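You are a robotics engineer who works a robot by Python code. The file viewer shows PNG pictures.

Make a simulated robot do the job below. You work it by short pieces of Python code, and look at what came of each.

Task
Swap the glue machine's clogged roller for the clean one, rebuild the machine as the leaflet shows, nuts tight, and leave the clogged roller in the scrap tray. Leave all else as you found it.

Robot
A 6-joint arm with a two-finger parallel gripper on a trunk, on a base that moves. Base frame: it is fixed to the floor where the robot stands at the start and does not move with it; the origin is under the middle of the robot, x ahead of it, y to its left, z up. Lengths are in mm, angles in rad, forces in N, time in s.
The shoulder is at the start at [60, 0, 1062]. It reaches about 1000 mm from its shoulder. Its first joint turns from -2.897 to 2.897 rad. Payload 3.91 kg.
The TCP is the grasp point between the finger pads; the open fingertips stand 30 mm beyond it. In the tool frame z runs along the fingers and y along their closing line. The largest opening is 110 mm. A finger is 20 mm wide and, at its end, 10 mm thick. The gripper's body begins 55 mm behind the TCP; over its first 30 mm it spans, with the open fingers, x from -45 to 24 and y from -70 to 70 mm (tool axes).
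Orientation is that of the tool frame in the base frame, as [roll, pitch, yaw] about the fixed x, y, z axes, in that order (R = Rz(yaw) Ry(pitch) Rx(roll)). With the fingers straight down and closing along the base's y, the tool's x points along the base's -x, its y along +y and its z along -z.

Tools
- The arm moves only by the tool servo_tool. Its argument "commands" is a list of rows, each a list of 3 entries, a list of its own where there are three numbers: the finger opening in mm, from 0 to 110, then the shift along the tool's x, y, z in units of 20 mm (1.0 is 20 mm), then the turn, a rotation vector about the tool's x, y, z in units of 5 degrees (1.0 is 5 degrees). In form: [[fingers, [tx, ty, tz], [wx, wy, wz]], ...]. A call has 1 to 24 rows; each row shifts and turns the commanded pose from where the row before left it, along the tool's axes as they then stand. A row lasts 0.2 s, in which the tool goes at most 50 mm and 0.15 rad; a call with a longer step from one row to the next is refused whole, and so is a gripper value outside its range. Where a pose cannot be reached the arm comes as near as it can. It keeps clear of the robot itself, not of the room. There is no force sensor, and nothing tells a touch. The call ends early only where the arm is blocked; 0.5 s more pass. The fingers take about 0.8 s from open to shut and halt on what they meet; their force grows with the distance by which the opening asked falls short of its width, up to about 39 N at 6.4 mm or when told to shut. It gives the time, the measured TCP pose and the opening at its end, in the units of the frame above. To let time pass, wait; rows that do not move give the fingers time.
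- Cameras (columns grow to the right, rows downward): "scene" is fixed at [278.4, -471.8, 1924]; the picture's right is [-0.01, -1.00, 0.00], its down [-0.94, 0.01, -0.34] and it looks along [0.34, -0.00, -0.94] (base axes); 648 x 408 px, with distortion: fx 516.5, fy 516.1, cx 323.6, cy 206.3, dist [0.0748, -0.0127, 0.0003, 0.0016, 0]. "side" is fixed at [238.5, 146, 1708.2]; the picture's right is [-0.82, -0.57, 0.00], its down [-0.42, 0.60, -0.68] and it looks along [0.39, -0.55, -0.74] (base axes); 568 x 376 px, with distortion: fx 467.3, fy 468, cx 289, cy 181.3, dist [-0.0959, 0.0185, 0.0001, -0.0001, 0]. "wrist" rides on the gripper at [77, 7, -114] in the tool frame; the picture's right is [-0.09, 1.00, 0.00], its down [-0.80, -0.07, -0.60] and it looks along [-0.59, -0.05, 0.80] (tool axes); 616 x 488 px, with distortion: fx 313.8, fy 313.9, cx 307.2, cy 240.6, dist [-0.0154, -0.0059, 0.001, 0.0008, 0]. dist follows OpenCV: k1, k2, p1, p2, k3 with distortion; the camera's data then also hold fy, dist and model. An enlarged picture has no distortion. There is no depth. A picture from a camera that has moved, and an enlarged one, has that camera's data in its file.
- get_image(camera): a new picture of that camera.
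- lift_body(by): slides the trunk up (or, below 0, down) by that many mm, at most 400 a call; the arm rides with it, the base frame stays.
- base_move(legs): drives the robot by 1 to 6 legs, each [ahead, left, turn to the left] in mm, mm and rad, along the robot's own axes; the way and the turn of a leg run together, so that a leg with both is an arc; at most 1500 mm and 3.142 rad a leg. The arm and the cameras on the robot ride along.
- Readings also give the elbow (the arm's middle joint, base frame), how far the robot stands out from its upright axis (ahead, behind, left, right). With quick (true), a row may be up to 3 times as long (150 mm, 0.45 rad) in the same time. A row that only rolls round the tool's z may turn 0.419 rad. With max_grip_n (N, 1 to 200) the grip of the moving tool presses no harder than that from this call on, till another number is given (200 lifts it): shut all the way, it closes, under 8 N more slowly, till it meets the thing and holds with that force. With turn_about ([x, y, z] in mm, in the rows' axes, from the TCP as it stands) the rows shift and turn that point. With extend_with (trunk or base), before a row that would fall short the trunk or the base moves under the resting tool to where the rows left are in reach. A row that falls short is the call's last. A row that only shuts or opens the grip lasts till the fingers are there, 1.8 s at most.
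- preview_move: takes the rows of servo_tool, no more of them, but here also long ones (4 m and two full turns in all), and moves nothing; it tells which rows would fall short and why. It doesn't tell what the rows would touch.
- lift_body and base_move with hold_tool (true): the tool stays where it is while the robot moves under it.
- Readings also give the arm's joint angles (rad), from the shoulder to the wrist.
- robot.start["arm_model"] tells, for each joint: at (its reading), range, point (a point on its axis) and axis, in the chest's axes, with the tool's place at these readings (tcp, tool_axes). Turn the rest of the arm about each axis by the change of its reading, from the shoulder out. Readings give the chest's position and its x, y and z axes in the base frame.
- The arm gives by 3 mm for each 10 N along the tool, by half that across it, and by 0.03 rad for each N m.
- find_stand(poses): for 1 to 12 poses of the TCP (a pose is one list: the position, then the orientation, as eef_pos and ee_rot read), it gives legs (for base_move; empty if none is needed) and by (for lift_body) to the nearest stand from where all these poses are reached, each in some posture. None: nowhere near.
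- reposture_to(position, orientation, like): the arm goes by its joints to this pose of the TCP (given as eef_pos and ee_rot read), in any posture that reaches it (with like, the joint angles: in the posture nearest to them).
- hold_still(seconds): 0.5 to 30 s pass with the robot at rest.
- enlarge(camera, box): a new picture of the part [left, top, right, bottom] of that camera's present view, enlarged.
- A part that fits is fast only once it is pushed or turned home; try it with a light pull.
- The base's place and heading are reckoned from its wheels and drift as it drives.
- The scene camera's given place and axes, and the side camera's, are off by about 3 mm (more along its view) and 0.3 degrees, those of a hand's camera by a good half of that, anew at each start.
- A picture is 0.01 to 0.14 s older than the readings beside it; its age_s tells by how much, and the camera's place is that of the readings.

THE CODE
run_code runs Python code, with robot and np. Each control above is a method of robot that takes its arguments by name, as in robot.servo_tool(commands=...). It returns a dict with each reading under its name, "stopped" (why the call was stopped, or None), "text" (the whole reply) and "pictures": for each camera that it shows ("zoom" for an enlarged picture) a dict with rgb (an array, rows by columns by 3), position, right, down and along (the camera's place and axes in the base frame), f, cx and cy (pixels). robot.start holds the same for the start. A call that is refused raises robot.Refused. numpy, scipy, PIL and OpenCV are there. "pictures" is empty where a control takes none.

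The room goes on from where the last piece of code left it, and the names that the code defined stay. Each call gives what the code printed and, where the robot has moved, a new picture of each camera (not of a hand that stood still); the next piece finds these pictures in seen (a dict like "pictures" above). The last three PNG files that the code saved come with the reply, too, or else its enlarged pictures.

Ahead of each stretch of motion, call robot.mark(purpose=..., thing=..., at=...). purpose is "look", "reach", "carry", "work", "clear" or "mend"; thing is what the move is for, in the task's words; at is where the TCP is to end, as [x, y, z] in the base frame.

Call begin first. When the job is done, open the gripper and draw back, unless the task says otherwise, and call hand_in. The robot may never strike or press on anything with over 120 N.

Request:
begin()

```text
The code runs in /workdir/runs/start0.
time_s: 0.0
eef_pos: [81.1, -445.7, 1121.4]
ee_rot: [-3.139, -0.001, -3.14]
grip_width: 110.2
joint angles: [1.396, 0.391, 0.0, 1.478, 0.005, 1.276, -1.398]
elbow: [80.0, -116.3, 1478.5]
trunk travel left (down, up): [-477.0, 63.0]
robot x, y, heading: [0.9, -0.6, -0.004]
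stands out: [281.0, 280.0, 281.0, 516.0]
chest position: [5.2, 4.0, 1063.3]
chest axes: [[1.0, 0.0, -0.005], [0.0, 1.0, -0.0041], [0.005, 0.0041, 1.0]]
at 0 s; pictures: scene, wrist, side
```

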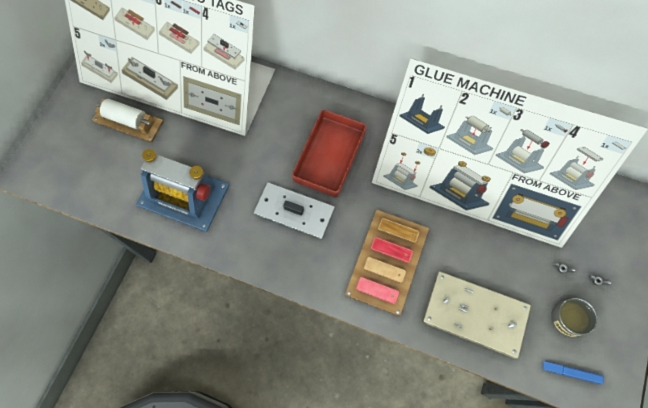

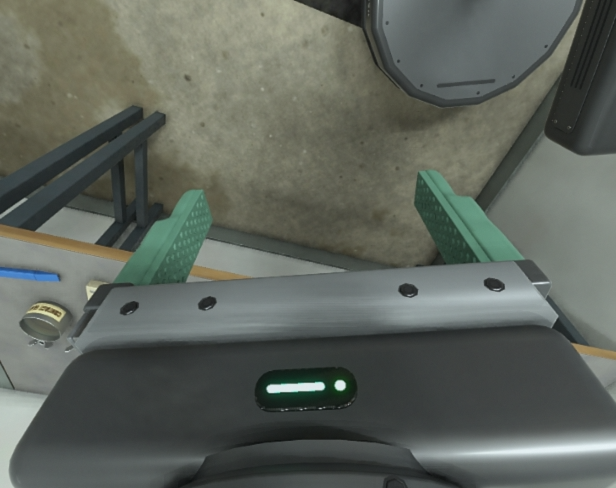

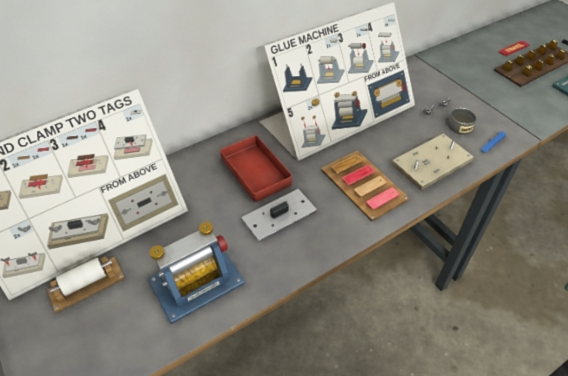

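```python
import cv2, json
from PIL import Image
print(robot.start.keys())
print(json.dumps(robot.start['arm_model']))
print(robot.start['text'])
def save(p,name):
    Image.fromarray(np.asarray(p['rgb']).astype(np.uint8)).save(name)
r=robot.enlarge(camera='scene',box=[370,50,648,250]); save(r['pictures']['zoom'],'a.png'); print(r['pictures']['zoom']['rgb'].shape, {k:v for k,v in r['pictures']['zoom'].items() if k!='rgb'})
r=robot.enlarge(camera='scene',box=[125,135,245,240]); save(r['pictures']['zoom'],'b.png')
r=robot.enlarge(camera='side',box=[135,210,255,330]); save(r['pictures']['zoom'],'c.png')
```

```text
dict_keys(['stopped', 'text', 'time_s', 'eef_pos', 'ee_rot', 'grip_width', 'joint angles', 'elbow', 'trunk travel left (down, up)', 'robot x, y, heading', 'stands out', 'chest position', 'chest axes', 'pictures', 'arm_model'])
{"at": [1.39696, 0.3906, 0.0, 1.47742, 0.00471, 1.27566, -1.39836], "range": [[-2.86234, 2.86234], [-1.46608, 2.05949], [0.0, 0.0], [0.03491, 2.6529], [-2.86234, 2.86234], [-2.00713, 2.00713], [-3.00197, 3.00197]], "point": [[55.6, -3.6, -180.4], [54.7, -4.3, -0.4], [62.5, -53.2, 118.7], [72.9, -121.7, 415.9], [89.8, -215.5, 334.0], [66.5, -456.9, 260.9], [67.1, -456.4, 190.9]], "axis": [[0.005, 0.0041, -1.0], [0.9849, 0.1729, 0.0057], [0.0, 0.0, 0.0], [0.9849, 0.1729, 0.0057], [0.1668, -0.9405, -0.2959], [0.9851, 0.1715, 0.0102], [0.0091, 0.0069, -0.9999]], "slides": [false, false, false, false, false, false, false], "tcp": [68.4, -455.5, 56.0], "tool_axes": [[-1.0, 0.0, -0.0091], [-0.0001, 1.0, 0.0069], [0.0091, 0.0069, -0.9999]]}
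time_s: 0.0
eef_pos: [81.1, -445.7, 1121.4]
ee_rot: [-3.139, -0.001, -3.14]
grip_width: 110.2
joint angles: [1.396, 0.391, 0.0, 1.478, 0.005, 1.276, -1.398]
elbow: [80.0, -116.3, 1478.5]
trunk travel left (down, up): [-477.0, 63.0]
robot x, y, heading: [0.9, -0.6, -0.004]
stands out: [281.0, 280.0, 281.0, 516.0]
chest position: [5.2, 4.0, 1063.3]
chest axes: [[1.0, 0.0, -0.005], [0.0, 1.0, -0.0041], [0.005, 0.0041, 1.0]]
(411, 648, 3) {'position': array([ 278.4, -471.8, 1924. ]), 'right': array([-0.0056, -1.    ,  0.    ]), 'down': array([-0.9416,  0.0052, -0.3367]), 'along': array([ 0.3367, -0.0019, -0.9416]), 'f': 1065.8, 'cx': -21.8, 'cy': 320.4, 'age_s': 0.113}
at 0 s; pictures: a.png, b.png, c.png
```

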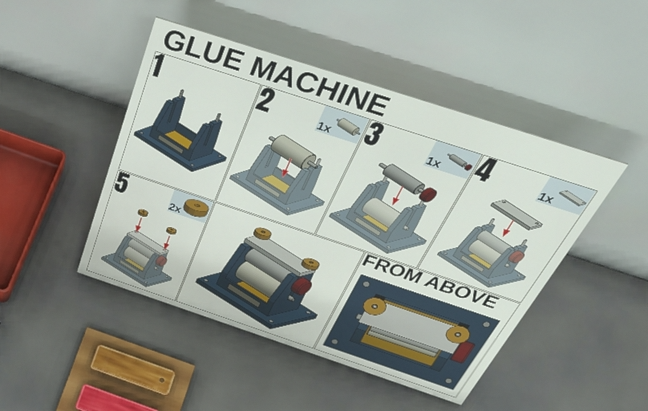

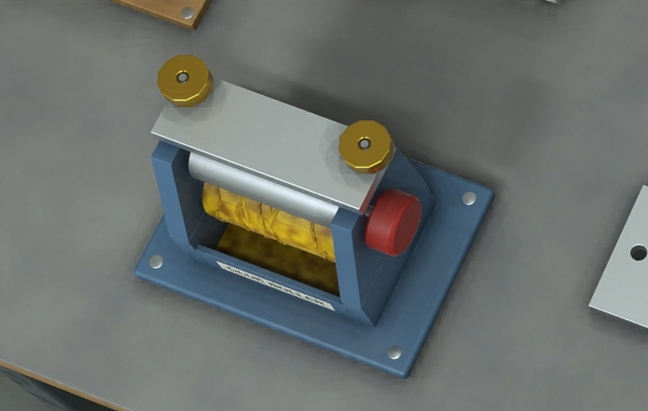

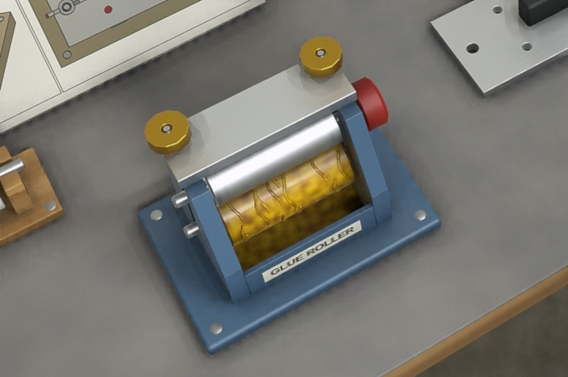

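```python
def zoom(cam,box,name=None):
    r=robot.enlarge(camera=cam,box=box); p=r['pictures']['zoom']
    if name: save(p,name)
    return p
zoom('scene',[395,70,505,160],'a.png')
zoom('scene',[490,100,630,200],'b.png')
zoom('scene',[420,150,590,250],'c.png')
```

```text
at 0 s; pictures: a.png, b.png, c.png
```

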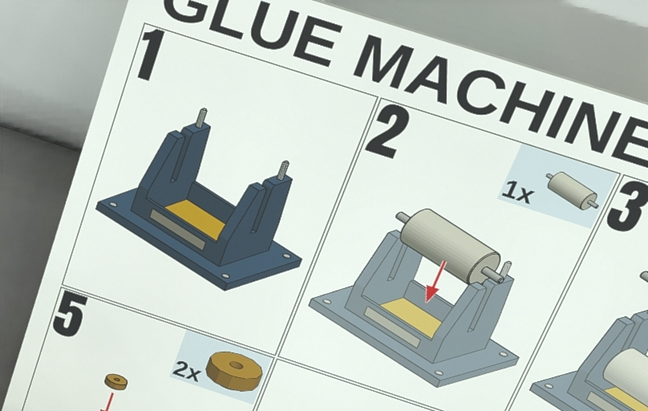

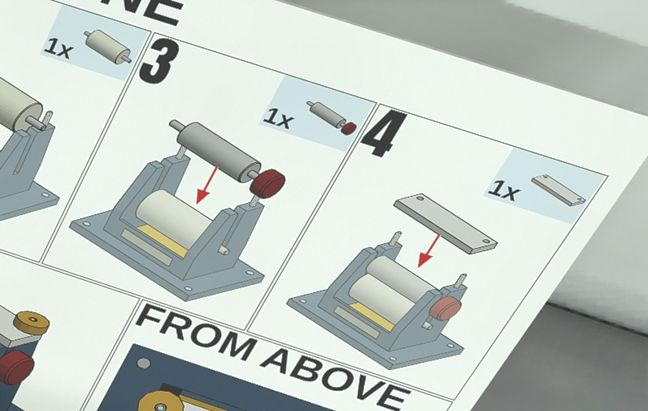

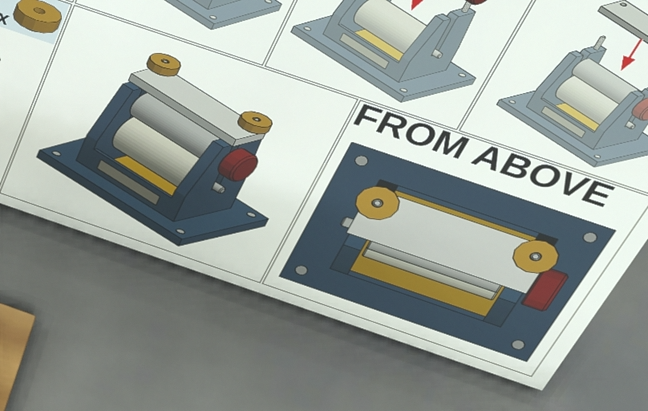

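```python
zoom('scene',[75,85,183,153],'a.png')
zoom('side',[40,245,135,315],'b.png')
zoom('side',[265,10,425,150],'c.png')
```

```text
at 0 s; pictures: a.png, b.png, c.png
```

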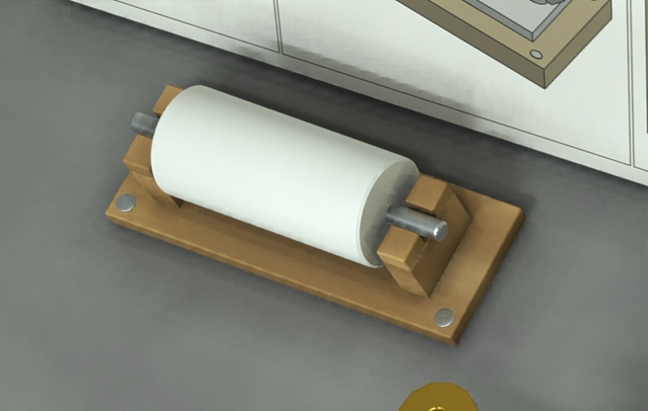

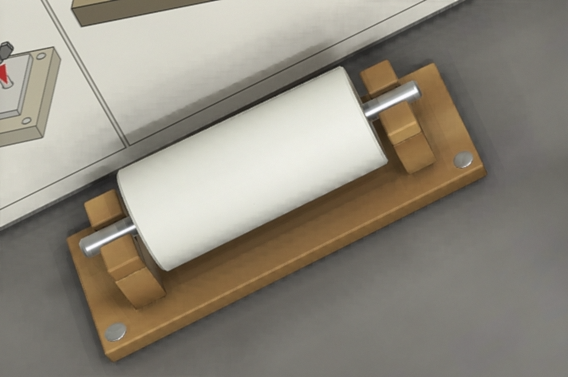

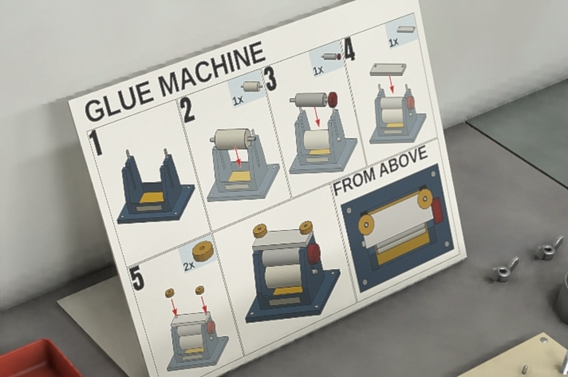

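```python
def ray(p,u,v):
    if 'dist' in p and p['dist'] is not None and np.any(np.array(p['dist'])!=0):
        K=np.array([[p['f'],0,p['cx']],[0,p.get('fy',p['f']),p['cy']],[0,0,1.]])
        x,y=cv2.undistortPoints(np.array([[[u,v]]],float),K,np.array(p['dist'],float))[0,0]
    else:
        x,y=(u-p['cx'])/p['f'],(v-p['cy'])/p.get('fy',p['f'])
    d=np.array(p['right'])*x+np.array(p['down'])*y+np.array(p['along'])
    return np.array(p['position'],float),d/np.linalg.norm(d)
def proj(p,X):
    X=np.atleast_2d(np.array(X,float))-np.array(p['position'])
    c=np.stack([X@np.array(p['right']),X@np.array(p['down']),X@np.array(p['along'])],1)
    if 'dist' in p and p['dist'] is not None:
        K=np.array([[p['f'],0,p['cx']],[0,p.get('fy',p['f']),p['cy']],[0,0,1.]])
        return cv2.projectPoints(c,np.zeros(3),np.zeros(3),K,np.array(p['dist'],float))[0][:,0]
    return np.stack([p['cx']+p['f']*c[:,0]/c[:,2],p['cy']+p['f']*c[:,1]/c[:,2]],1)
def tri(*obs):
    A=np.zeros((3,3));b=np.zeros(3);rs=[]
    for p,u,v in obs:
        o,d=ray(p,u,v);M=np.eye(3)-np.outer(d,d);A+=M;b+=M@o;rs.append((o,M))
    X=np.linalg.solve(A,b)
    return X,[float(np.linalg.norm(M@(X-o))) for o,M in rs]
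def onz(p,u,v,z):
    o,d=ray(p,u,v);return o+d*(z-o[2])/d[2]
np.set_printoptions(precision=2,suppress=True)
S1=zoom('scene',[130,145,238,235]);S2=zoom('side',[143,215,249,325])
def big(p,name,s=2,box=None):
    im=Image.fromarray(np.asarray(p['rgb']).astype(np.uint8))
    if box: im=im.crop(box)
    im.resize((im.width*s,im.height*s),Image.BICUBIC).save(name)
big(S1,'a.png');big(S2,'b.png')
for p in (S1,S2): print(p['rgb'].shape,{k:v for k,v in p.items() if k!='rgb'})
for k,p in robot.start['pictures'].items(): print(k,{k:v for k,v in p.items() if k!='rgb'})
```

```text
(411, 648, 3) {'position': array([ 278.4, -471.8, 1924. ]), 'right': array([-0.01, -1.  ,  0.  ]), 'down': array([-0.94,  0.01, -0.34]), 'along': array([ 0.34, -0.  , -0.94]), 'f': 2359.3, 'cx': 957.5, 'cy': 279.6, 'age_s': 0.113}
(377, 568, 3) {'position': array([ 238.5,  146. , 1708.2]), 'right': array([-0.82, -0.57,  0.  ]), 'down': array([-0.42,  0.6 , -0.68]), 'along': array([ 0.39, -0.55, -0.74]), 'f': 1565.9, 'cx': 600.1, 'cy': -113.1, 'age_s': 0.069}
scene {'position': array([ 278.4, -471.8, 1924. ]), 'right': array([-0.01, -1.  ,  0.  ]), 'down': array([-0.94,  0.01, -0.34]), 'along': array([ 0.34, -0.  , -0.94]), 'f': 516.5, 'cx': 323.6, 'cy': 206.3, 'fy': 516.1, 'dist': array([ 0.07, -0.01,  0.  ,  0.  ,  0.  ]), 'model': 'radial', 'age_s': 0.113}
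wrist {'position': array([   1.8, -439.8, 1235.4]), 'right': array([ 0.09,  1.  , -0.  ]), 'down': array([ 0.8 , -0.07,  0.59]), 'along': array([ 0.59, -0.05, -0.8 ]), 'f': 313.8, 'cx': 307.2, 'cy': 240.6, 'fy': 313.9, 'dist': array([-0.02, -0.01,  0.  ,  0.  ,  0.  ]), 'model': 'radial', 'age_s': 0.045}
side {'position': array([ 238.5,  146. , 1708.2]), 'right': array([-0.82, -0.57,  0.  ]), 'down': array([-0.42,  0.6 , -0.68]), 'along': array([ 0.39, -0.55, -0.74]), 'f': 467.3, 'cx': 289.0, 'cy': 181.3, 'fy': 468.0, 'dist': array([-0.1 ,  0.02,  0.  , -0.  ,  0.  ]), 'model': 'radial', 'age_s': 0.069}
at 0 s; pictures: a.png, b.png
```

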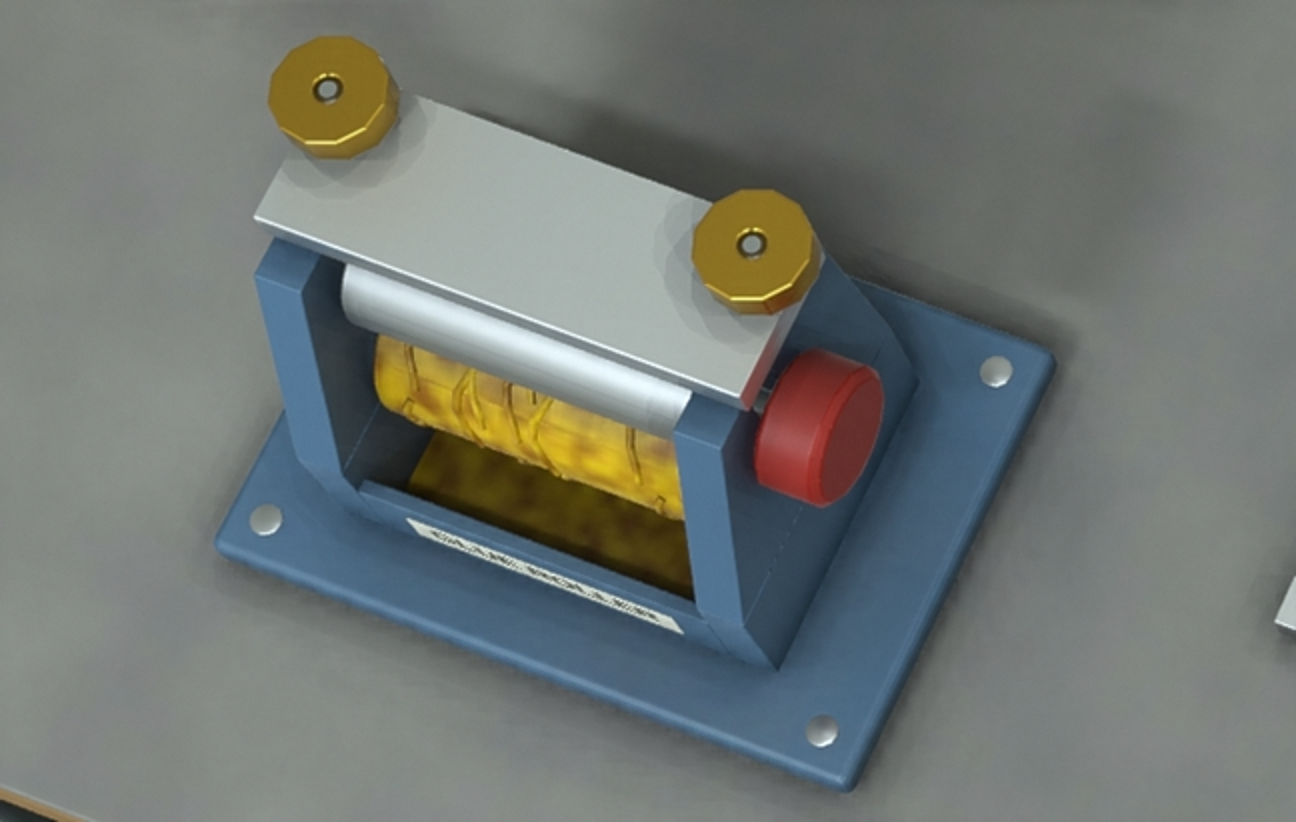

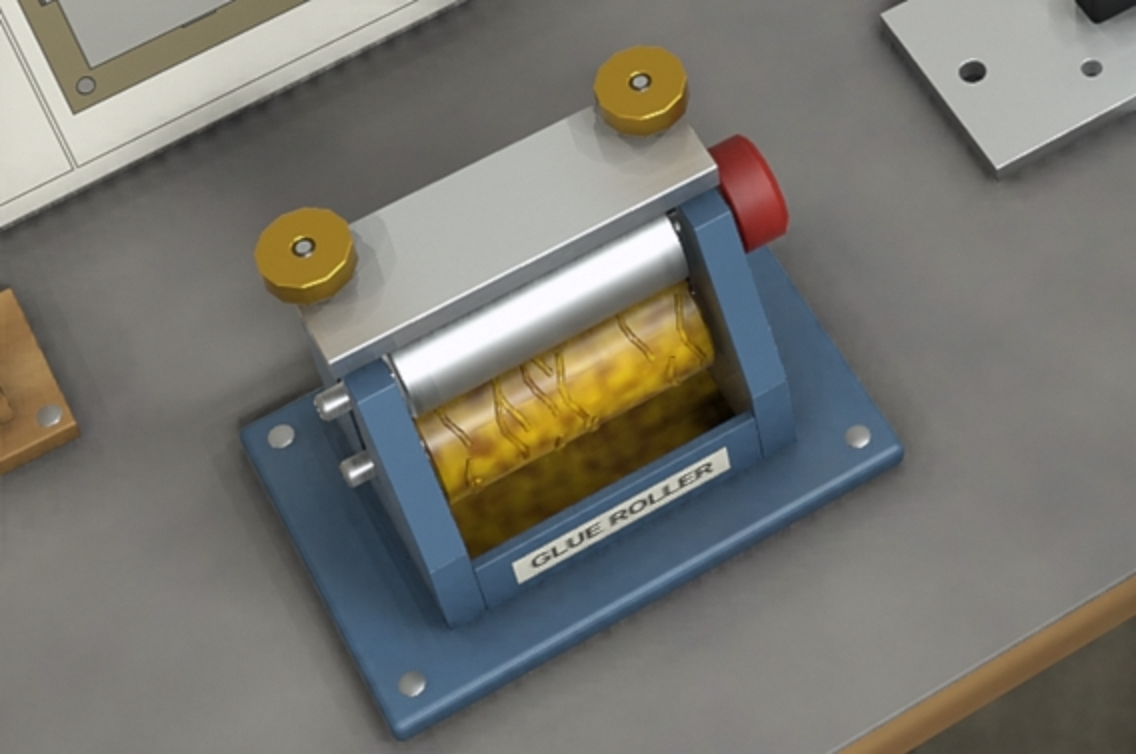

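```python
def T2(a,b,P=None,Q=None,s=2):
    P=P or S1;Q=Q or S2
    return tri((P,(a[0]+.5)/s-.5,(a[1]+.5)/s-.5),(Q,(b[0]+.5)/s-.5,(b[1]+.5)/s-.5))
pts={'studL':((328,90),(303,246)),'studR':((751,244),(640,82)),
'rivFL':((265,520),(412,684)),'rivFR':((821,731),(858,437)),
'plateFL':((255,217),(331,364)),'plateFR':((742,397),(718,165)),
'cheekR_top_outer_front':((723,449),(731,213)),'cheekR_top_inner_front':((676,431),(694,230)),
'cheekL_top_outer_front':((256,274),(356,402)),'cheekL_top_inner_front':((300,291),(397,385)),
'cheekR_bot_outer_front':((779,669),(797,441)),
'baseFL':((216,542),(398,732)),'baseFR':((850,782),(903,449))}
P3={}
for k,(a,b) in pts.items():
    X,e=T2(a,b);P3[k]=X;print(k,X,np.round(e,2))
print('rivBR',onz(S1,996/2,371/2,P3['rivFR'][2]),'rivBL',onz(S2,281/2,436/2,P3['rivFL'][2]))
for a,b in [('studL','studR'),('rivFL','rivFR'),('plateFL','plateFR')]:
    d=P3[b]-P3[a];print(d,np.linalg.norm(d),np.degrees(np.arctan2(d[1],d[0])))
```

```text
studL [ 735.01 -119.03  965.  ] [0.05 0.05]
studR [ 696.15 -216.94  965.57] [0.48 0.48]
rivFL [676.95 -71.49 843.24] [0.43 0.43]
rivFR [ 621.45 -211.42  844.53] [0.76 0.76]
plateFL [ 710.03 -100.82  950.36] [0.47 0.47]
plateFR [ 665.34 -214.1   951.69] [0.46 0.46]
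cheekR_top_outer_front [ 656.83 -208.14  941.34] [0.63 0.63]
cheekR_top_inner_front [ 661.41 -197.27  941.49] [0.37 0.37]
cheekL_top_outer_front [700.41 -99.03 941.34] [0.06 0.06]
cheekL_top_inner_front [ 695.63 -109.61  941.23] [0.63 0.63]
cheekR_bot_outer_front [ 637.28 -199.9   843.06] [1.13 1.13]
baseFL [671.98 -59.05 839.68] [1.04 1.04]
baseFR [ 609.72 -218.23  839.65] [1.16 1.16]
rivBR [ 714.93 -247.74  844.53] rivBL [ 769.58 -108.06  843.24]
[-38.86 -97.91   0.57] 105.34104068672676 -111.6505062424351
[ -55.5  -139.93    1.29] 150.5373720755594 -111.63463333258791
[ -44.69 -113.28    1.33] 121.78541126508897 -111.53043004998109
at 0 s; pictures: none, as the robot has not moved
```

```python
C1=zoom('scene',[75,85,183,153]);C2=zoom('side',[40,248,135,312])
big(C1,'a.png');big(C2,'b.png')
```

```text
at 0 s; pictures: a.png, b.png
```

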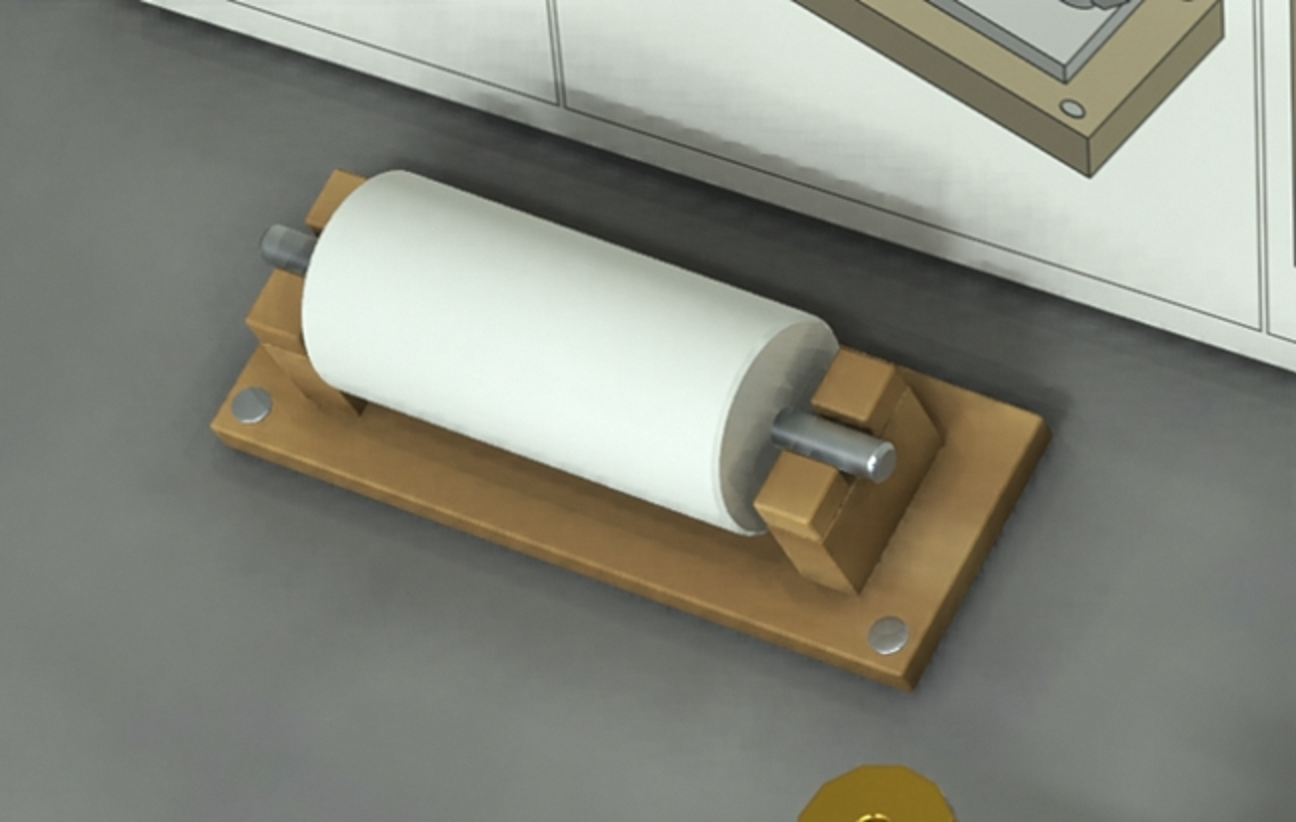

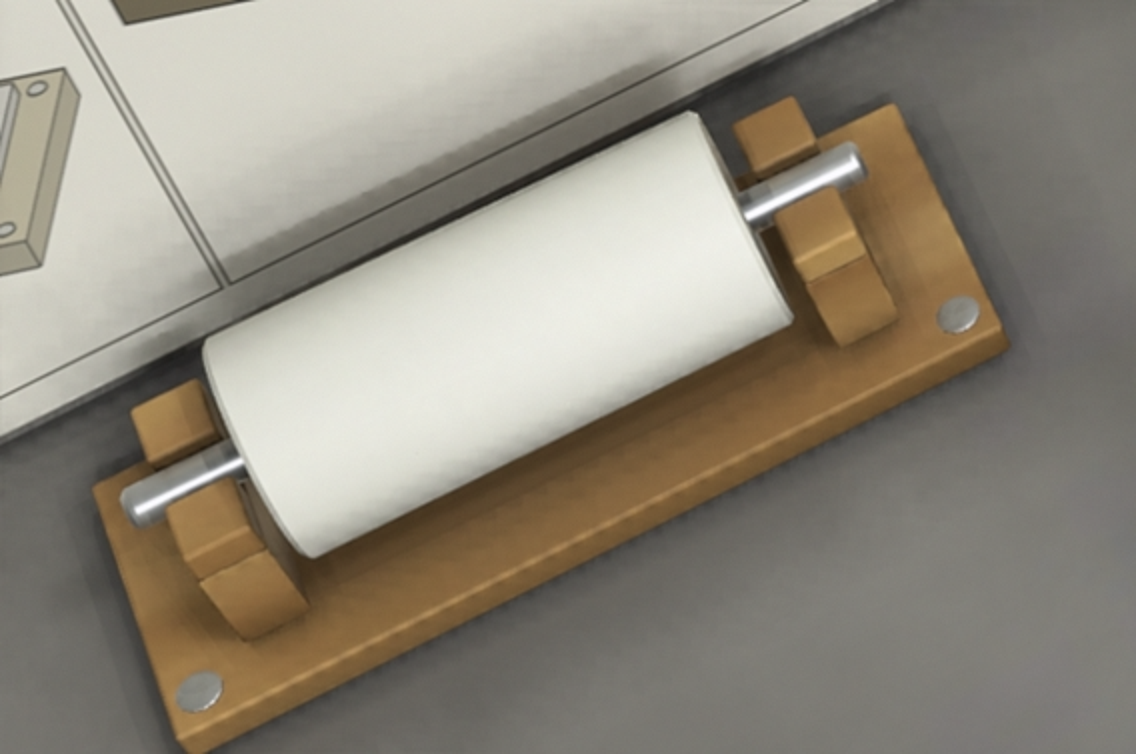

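```python
W1=zoom('scene',[0,0,440,280]);W2=zoom('side',[0,80,400,376])
big(W1,'a.png');big(W2,'b.png')
```

```text
at 0 s; pictures: a.png, b.png
```

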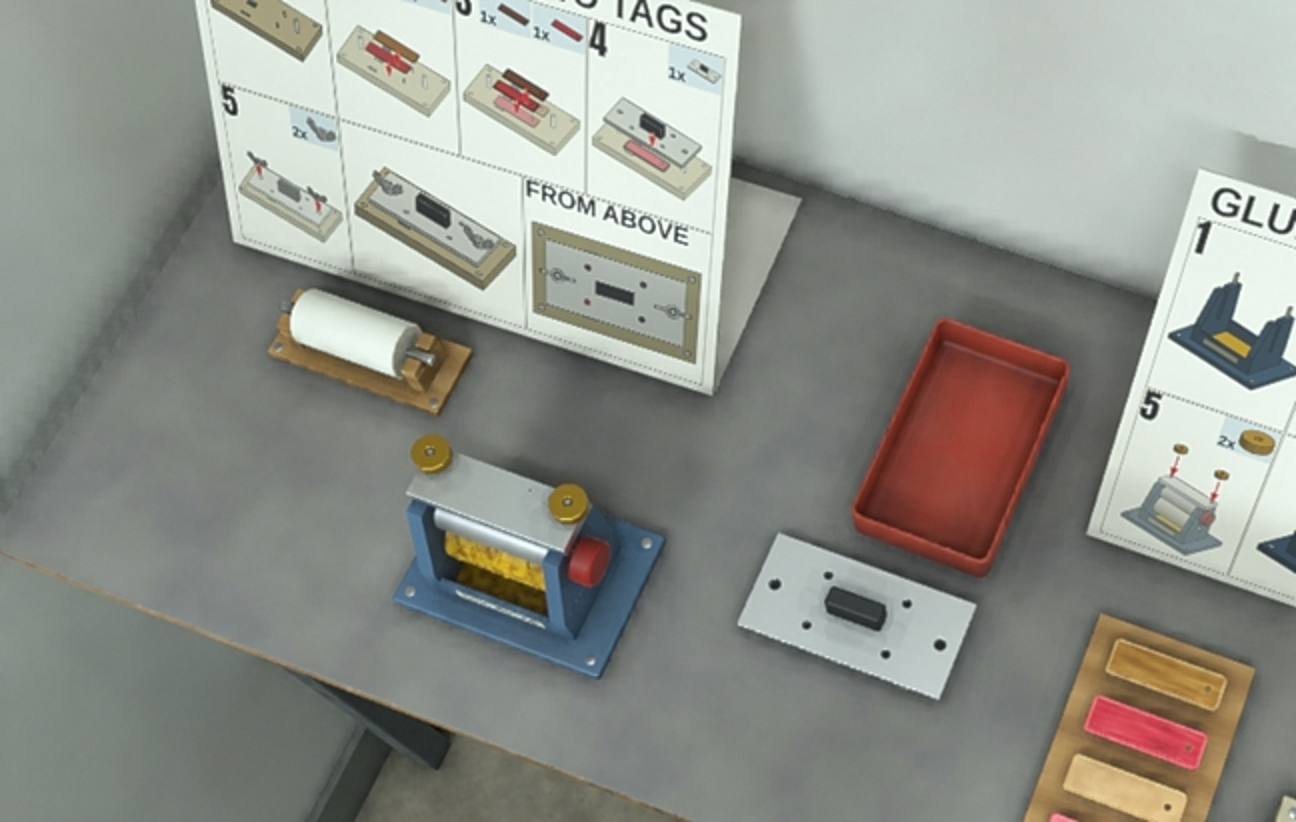

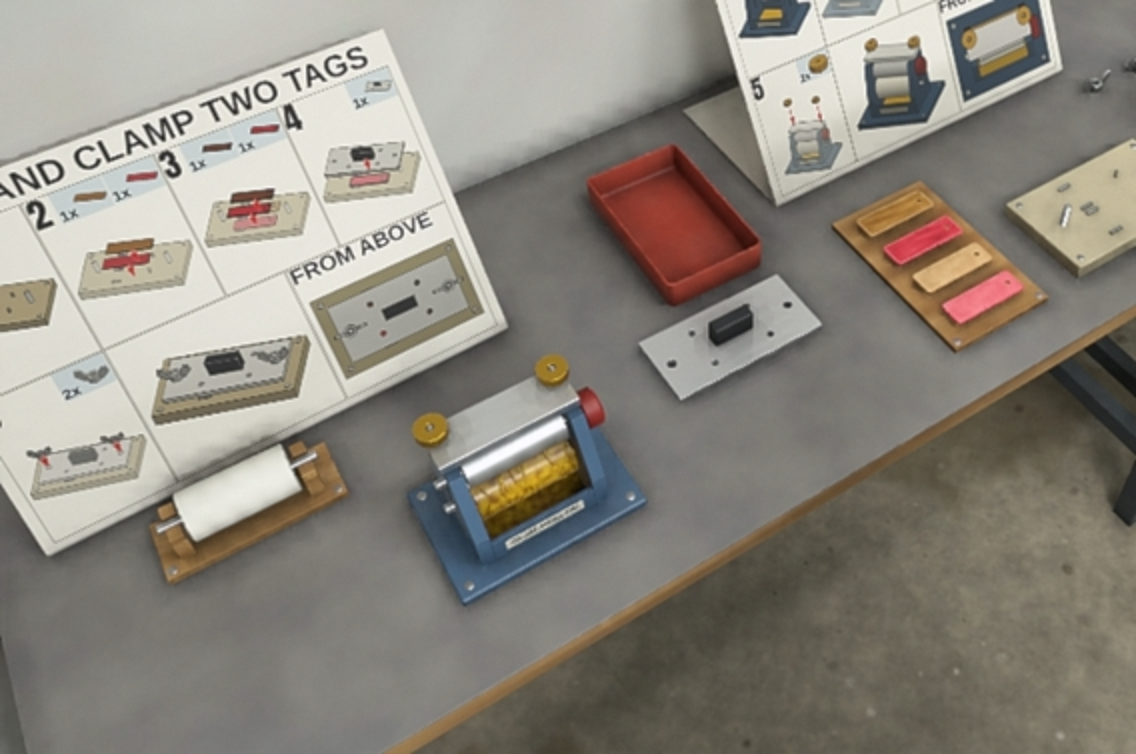

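```python
ang=np.radians(-21.62)
V=np.array([np.cos(ang),np.sin(ang),0]);U=np.array([np.sin(ang),-np.cos(ang),0]);O=np.array([695.7,-159.7,0])
def mf(X): X=np.array(X)-O; return np.array([X@U,X@V,X[2]])
def wf(u,v,z): return O+u*U+v*V+np.array([0,0,z])
for k in P3: print(k,mf(P3[k]))
for k,(a,b) in {'axR':((881,461),(857,160)),'axL':((270,244),(130,507)),'rivL':((251,405),(200,691)),'rivR':((888,635),(958,314)),'blockR_fo':((810,526),(853,232))}.items():
    X,e=T2(a,b,C1,C2);P3['c'+k]=X;print(k,X,mf(X),np.round(e,2))
for k,(a,b) in {'leafBR':((713,393),(508,327)),'leafBL':((234,241),(49,555)),'leafTR':((741,15),(384,29)),'trayFL':((853,510),(672,286)),'trayFR':((990,562),(762,244)),'trayBR':((1070,361),(675,144)),'trayBL':((940,319),(587,180)),'otherplateFL':((738,623),(680,397)),'otherplateBL':((779,533),(639,344)),'gleafBL':((1088,534),(777,205))}.items():
    X,e=T2(a,b,W1,W2);P3[k]=X;print(k,X,mf(X),np.round(e,2))
for q in [(0,552),(680,818),(5,510),(215,175),(760,165),(1140,297)]:
    X=onz(W1,q[0]/2,q[1]/2,835);print('edge',X,mf(X))
```

```text
studL [-52.29  21.56 965.  ]
studR [ 53.05  21.51 965.57]
rivFL [-75.09 -49.93 843.24]
rivFR [ 75.44 -49.97 844.53]
plateFL [-60.02  -8.37 950.36]
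plateFR [ 61.76  -8.18 951.69]
cheekR_top_outer_front [ 59.35 -18.28 941.34]
cheekR_top_inner_front [ 47.56 -18.04 941.49]
cheekL_top_outer_front [-58.13 -17.98 941.34]
cheekL_top_inner_front [-46.54 -18.52 941.23]
cheekR_bot_outer_front [ 58.9  -39.5  843.06]
baseFL [-84.83 -59.14 839.68]
baseFR [ 86.09 -58.37 839.65]
axR [859.58 -76.51 868.13] [-137.72  121.7   868.13] [0.08 0.08]
axL [908.4   46.95 867.7 ] [-270.48  121.59  867.7 ] [0.74 0.74]
rivL [888.63  59.13 839.83] [-274.52   98.73  839.83] [0.44 0.44]
rivR [836.64 -71.78 841.12] [-133.66   98.63  841.12] [0.14 0.14]
blockR_fo [845.35 -65.08 870.33] [-143.1   104.26  870.33] [0.77 0.77]
leafBR [ 843.95 -291.46  838.49] [ 67.87 186.36 838.49] [1.09 1.09]
leafBL [987.9  110.26 837.49] [-358.63  172.18  837.49] [0.01 0.01]
leafTR [ 981.84 -341.84 1107.13] [  63.9   333.12 1107.13] [0.59 0.59]
trayFL [ 727.67 -406.1   870.09] [217.29 120.5  870.09] [2.42 2.42]
trayFR [ 689.22 -507.81  864.12] [326.   122.24 864.12] [1. 1.]
trayBR [ 852.35 -572.37  870.56] [325.92 297.68 870.56] [2. 2.]
trayBL [ 891.17 -471.47  871.74] [217.81 296.59 871.74] [0.3 0.3]
otherplateFL [ 650.24 -319.42  843.53] [165.24  16.59 843.53] [0.22 0.22]
otherplateBL [ 723.03 -347.66  841.05] [164.67  94.66 841.05] [0.85 0.85]
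gleafBL [ 721.74 -583.93  839.56] [384.79 180.51 839.56] [0.61 0.61]
edge [713.63 248.52 835.  ] [-386.11 -133.74  835.  ]
edge [ 504.79 -282.72  835.  ] [ 184.71 -132.16  835.  ]
edge [748.55 251.72 835.  ] [-401.95 -102.46  835.  ]
edge [1053.52  136.77  835.  ] [-407.45  223.42  835.  ]
edge [1060.9  -320.82  835.  ] [ 15.23 398.88 835.  ]
edge [ 931.93 -634.77  835.  ] [354.61 394.65 835.  ]
at 0 s; pictures: none, as the robot has not moved
```

```python
from scipy.spatial.transform import Rotation as Rot
def Rd(psi): # fingers down, tool x at heading psi
    c,s=np.cos(psi),np.sin(psi); return np.array([[c,s,0],[s,-c,0],[0,0,-1.]])
def eul(R): return Rot.from_matrix(R).as_euler('xyz').tolist()
def Rm(e): return Rot.from_euler('xyz',e).as_matrix()
PSI_U=np.radians(68.38)
poses=[list(wf(53,21.5,985))+eul(Rd(0)),list(wf(-52,21.5,985))+eul(Rd(0)),list(wf(-204,121.6,880))+eul(Rd(PSI_U)),list(wf(-204,121.6,1000))+eul(Rd(PSI_U)),list(wf(272,208,880))+eul(Rd(PSI_U+np.pi/2)),list(wf(272,208,1000))+eul(Rd(PSI_U+np.pi/2)),list(wf(-200,-60,866))+eul(Rd(PSI_U))]
print(robot.find_stand(poses=[[float(x) for x in p] for p in poses])['text'])
AM=robot.start['arm_model']
def fk(q):
    T=np.eye(4)
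    for i in range(7):
        a=np.array(AM['axis'][i]);
        if np.linalg.norm(a)<.5: continue
        R=Rot.from_rotvec(a/np.linalg.norm(a)*(q[i]-AM['at'][i])).as_matrix();p=np.array(AM['point'][i])
        M=np.eye(4);M[:3,:3]=R;M[:3,3]=p-R@p;T=T@M
    return T[:3,:3]@np.array(AM['tcp'])+T[:3,3],T[:3,:3]@np.array(AM['tool_axes']).T
from scipy.optimize import least_squares
def ik(P,R,chest,q0):
    def f(q):
        p,r=fk(q);return np.r_[(p+chest-P),300*Rot.from_matrix(r@R.T).as_rotvec(),q[2]*100]
    s=least_squares(f,q0);return s.x,s.cost
for sh in [(0,0),(120,-50),(160,-60)]:
    print(sh)
    for p in poses:
        print(*ik(np.array(p[:3]),Rm(p[3:]),np.array([5+sh[0],4+sh[1],1063]),[0.2,.6,0,1.2,0,1.3,1.5]))
```

```text
legs: [[225.0, -225.0, 0.0]]
by: 0.0
(0, 0)
[ 0.23  1.01 -0.    0.84 -0.01  1.3   2.91] 4.279182749351317e-26
[ 0.08  1.04  0.    0.77 -0.    1.33  3.06] 5.291524305338251e-26
[-0.06  1.66  0.   -0.25 -0.01  1.7   2.01] 225.2282037563433
[-0.07  1.52  0.   -0.25 -0.01  1.82  2.01] 485.2994156608595
[ 0.51  1.66  0.   -0.25 -0.01  1.61 -0.13] 2137.185602645814
[ 0.51  1.52 -0.   -0.25 -0.01  1.73 -0.13] 2790.8656072422714
[-0.17  1.13 -0.    0.97 -0.    1.05  2.12] 5.051258414759005e-22
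(120, -50)
[ 0.19  0.74 -0.    1.36 -0.01  1.04  2.95] 3.952082612675077e-26
[ 0.01  0.77 -0.    1.3  -0.    1.07  3.14] 2.3262194856638324e-26
[-0.14  1.21 -0.    0.73 -0.    1.2   2.09] 4.014781196015034e-26
[-0.14  1.08 -0.    0.65 -0.    1.41  2.09] 3.472170136487127e-26
[ 0.54  1.34 -0.    0.45 -0.01  1.36 -0.16] 4.7103759843578734e-26
[ 0.54  1.23  0.    0.35 -0.01  1.57 -0.16] 8.193219149075714e-26
[-0.3   0.94  0.    1.41 -0.    0.8   2.25] 2.664714548820047e-26
(160, -60)
[ 0.19  0.67 -0.    1.5  -0.01  0.98  2.96] 1.2043044465660485e-26
[-0.01  0.7  -0.    1.44 -0.    1.01  3.16] 5.161604327347628e-26
[-0.17  1.13 -0.    0.93 -0.    1.09  2.12] 1.2909003897916988e-25
[-0.17  0.98  0.    0.86 -0.    1.31  2.12] 1.6883768626672233e-24
[ 0.55  1.23 -0.    0.69 -0.01  1.22 -0.17] 1.4575668326041211e-26
[ 0.55  1.1   0.    0.61 -0.01  1.43 -0.17] 3.47291835675482e-26
[-0.35  0.89  0.    1.53 -0.    0.72  2.3 ] 5.469599251526914e-26
at 0 s; pictures: scene, wrist, side
```

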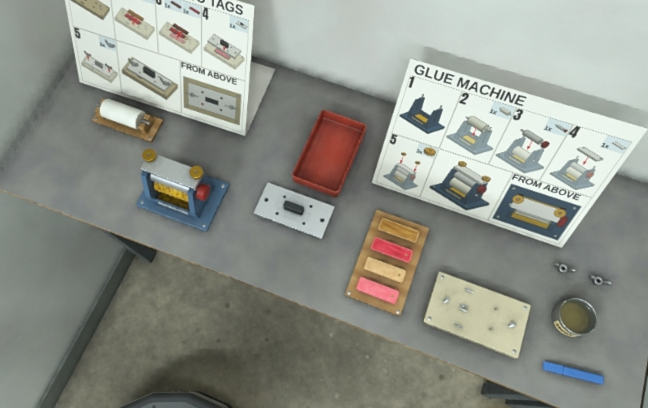

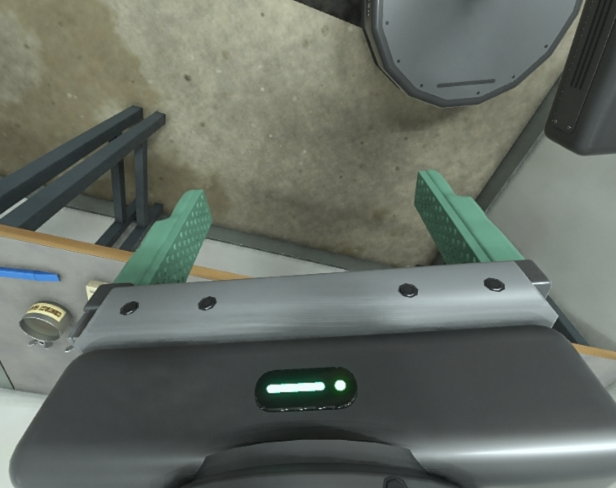

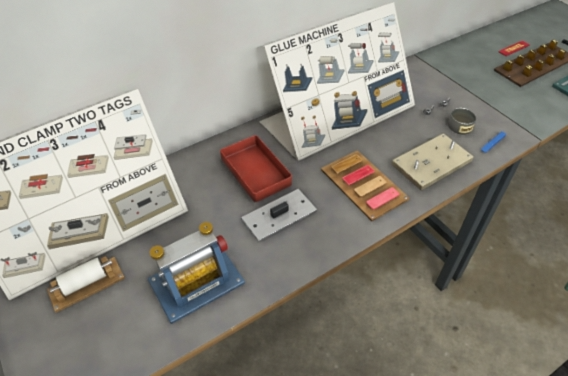

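```python
N1=zoom('scene',[138,146,210,192]);N2=zoom('side',[145,218,235,278])
def draw(p,name,polys,s=2,box=None,cols=[(255,0,0),(0,255,0),(0,255,255),(255,0,255),(255,255,0),(0,0,255)]):
    im=np.asarray(p['rgb']).astype(np.uint8)
    x0,y0=0,0
    if box: x0,y0,x1,y1=box; im=im[y0:y1,x0:x1]
    im=cv2.resize(im,None,fx=s,fy=s,interpolation=cv2.INTER_CUBIC).copy()
    for i,P in enumerate(polys):
        q=(proj(p,P)-[x0,y0]+.5)*s-.5
        if len(q)==1: cv2.drawMarker(im,tuple(int(round(x)) for x in q[0]),cols[i%len(cols)],cv2.MARKER_CROSS,14,1)
        else: cv2.polylines(im,[np.round(q*16).astype(np.int32)],False,cols[i%len(cols)],1,cv2.LINE_AA,4)
    Image.fromarray(im).save(name)
def ring(c,r,n=48,a0=0,e1=(1,0,0),e2=(0,1,0)):
    t=a0+np.arange(n+1)*2*np.pi/n
    return np.array(c)+r*(np.outer(np.cos(t),e1)+np.outer(np.sin(t),e2))
big(N1,'a.png');big(N2,'b.png')
```

```text
at 0 s; pictures: a.png, b.png
```

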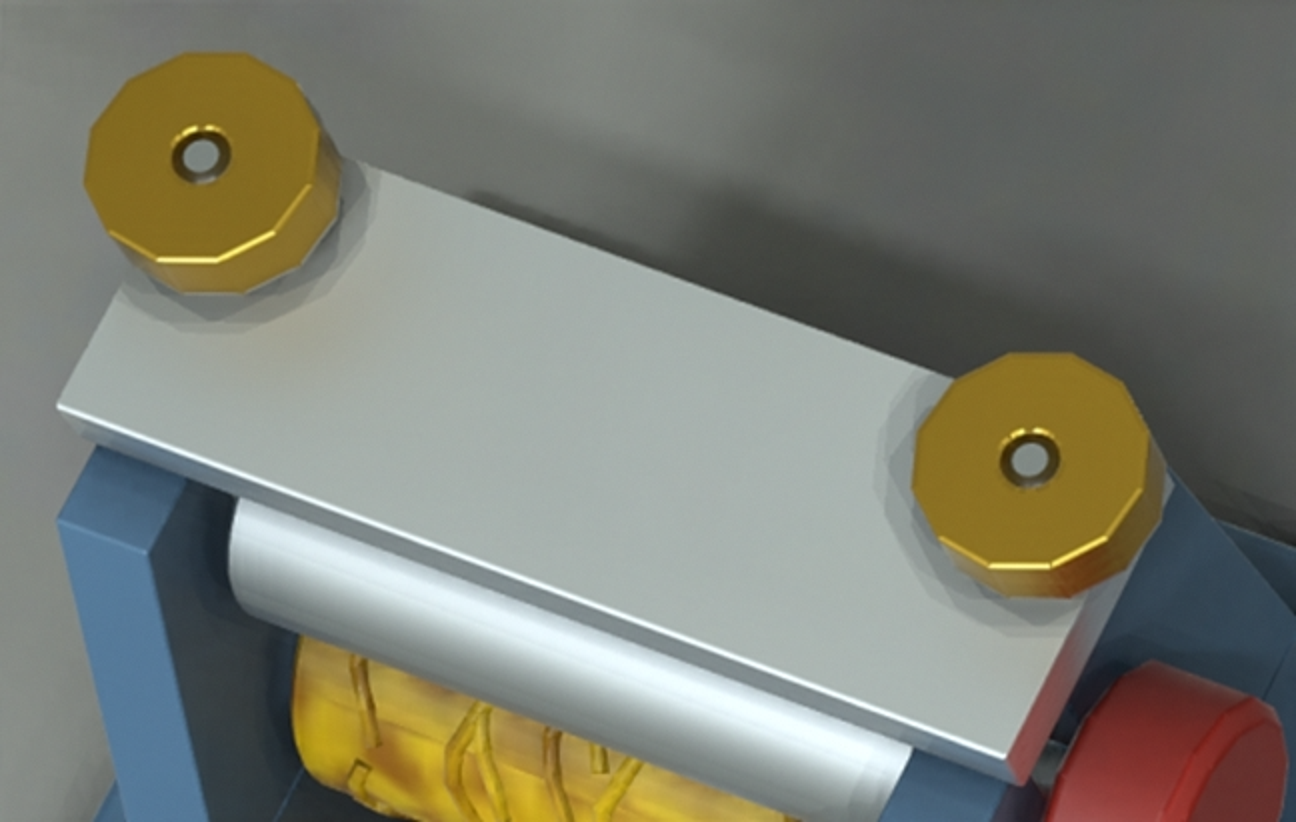

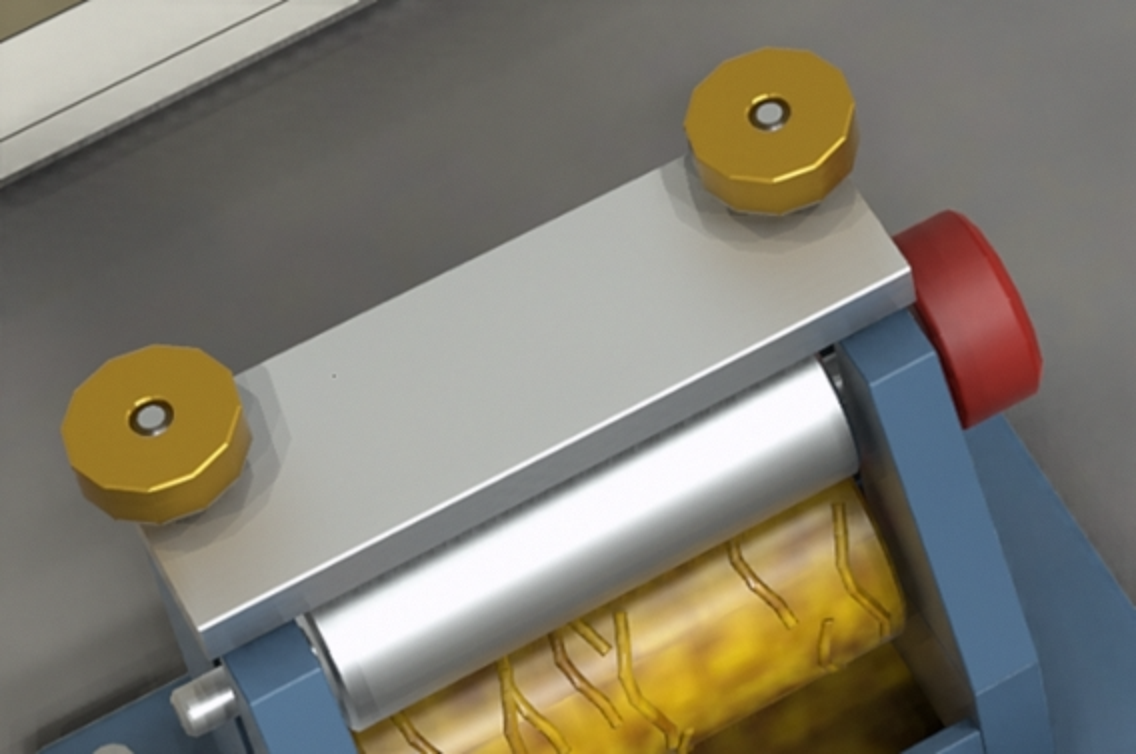

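```python
sL,e=T2((201,156),(151,416),N1,N2);sR,e2=T2((1029,460),(769,114),N1,N2);print(sL,sR,e,e2)
for nm,s,vs in (('R',sR,[(991,566),(1050,566),(1106,540),(940,539),(1015,353),(1073,353)]),('L',sL,[(159,260),(218,260),(273,234),(186,53),(245,53)])):
    for q in vs:
        X=onz(N1,(q[0]+.5)/2-.5,(q[1]+.5)/2-.5,s[2]);d=X-s;print(nm,np.hypot(*d[:2]).round(2),np.degrees(np.arctan2(d[1],d[0])).round(1))
def cyl(c,r,l,ax=None):
    ax=U if ax is None else ax; e1=np.cross([0,0,1],ax);e1/=np.linalg.norm(e1);e2=np.cross(ax,e1)
    return [ring(c-ax*l/2,r,e1=e1,e2=e2),ring(c+ax*l/2,r,e1=e1,e2=e2)]
pl=[]
for s in (sL,sR):
    pl+= [ring(s,14,12,np.radians(15)),ring(s-[0,0,9],14,12,np.radians(15))]
pl+=[np.array([wf(u,v,951) for u,v in [(-60,-8.3),(61.5,-8.3),(61.5,29.5),(-60,29.5),(-60,-8.3)]]),np.array([wf(u,v,943) for u,v in [(-60,29.5),(-60,-8.3),(61.5,-8.3),(61.5,29.5)]])]
draw(N1,'a.png',pl);draw(N2,'b.png',pl)
# axle ends on the left, assuming v=0
for q in [(322,406),(347,473)]:
    o,d=ray(S2,q[0]/2,q[1]/2);t=-((o-O)@V)/(d@V);print(mf(o+t*d))
```

```text
[ 735.04 -119.03  964.83] [ 696.11 -216.95  965.41] [0.061247898684782004, 0.06124789868493842] [0.3371534615592718, 0.3371534615591445]
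R 13.04 165.0
R 13.05 -165.5
R 13.31 -135.5
R 13.19 134.7
R 13.85 11.3
R 14.08 -15.9
L 13.41 165.3
L 13.42 -165.7
L 13.46 -136.6
L 13.49 13.5
L 13.57 -15.5
[-65.2    0.   920.49]
[-65.5    0.   883.11]
at 0 s; pictures: a.png, b.png
```

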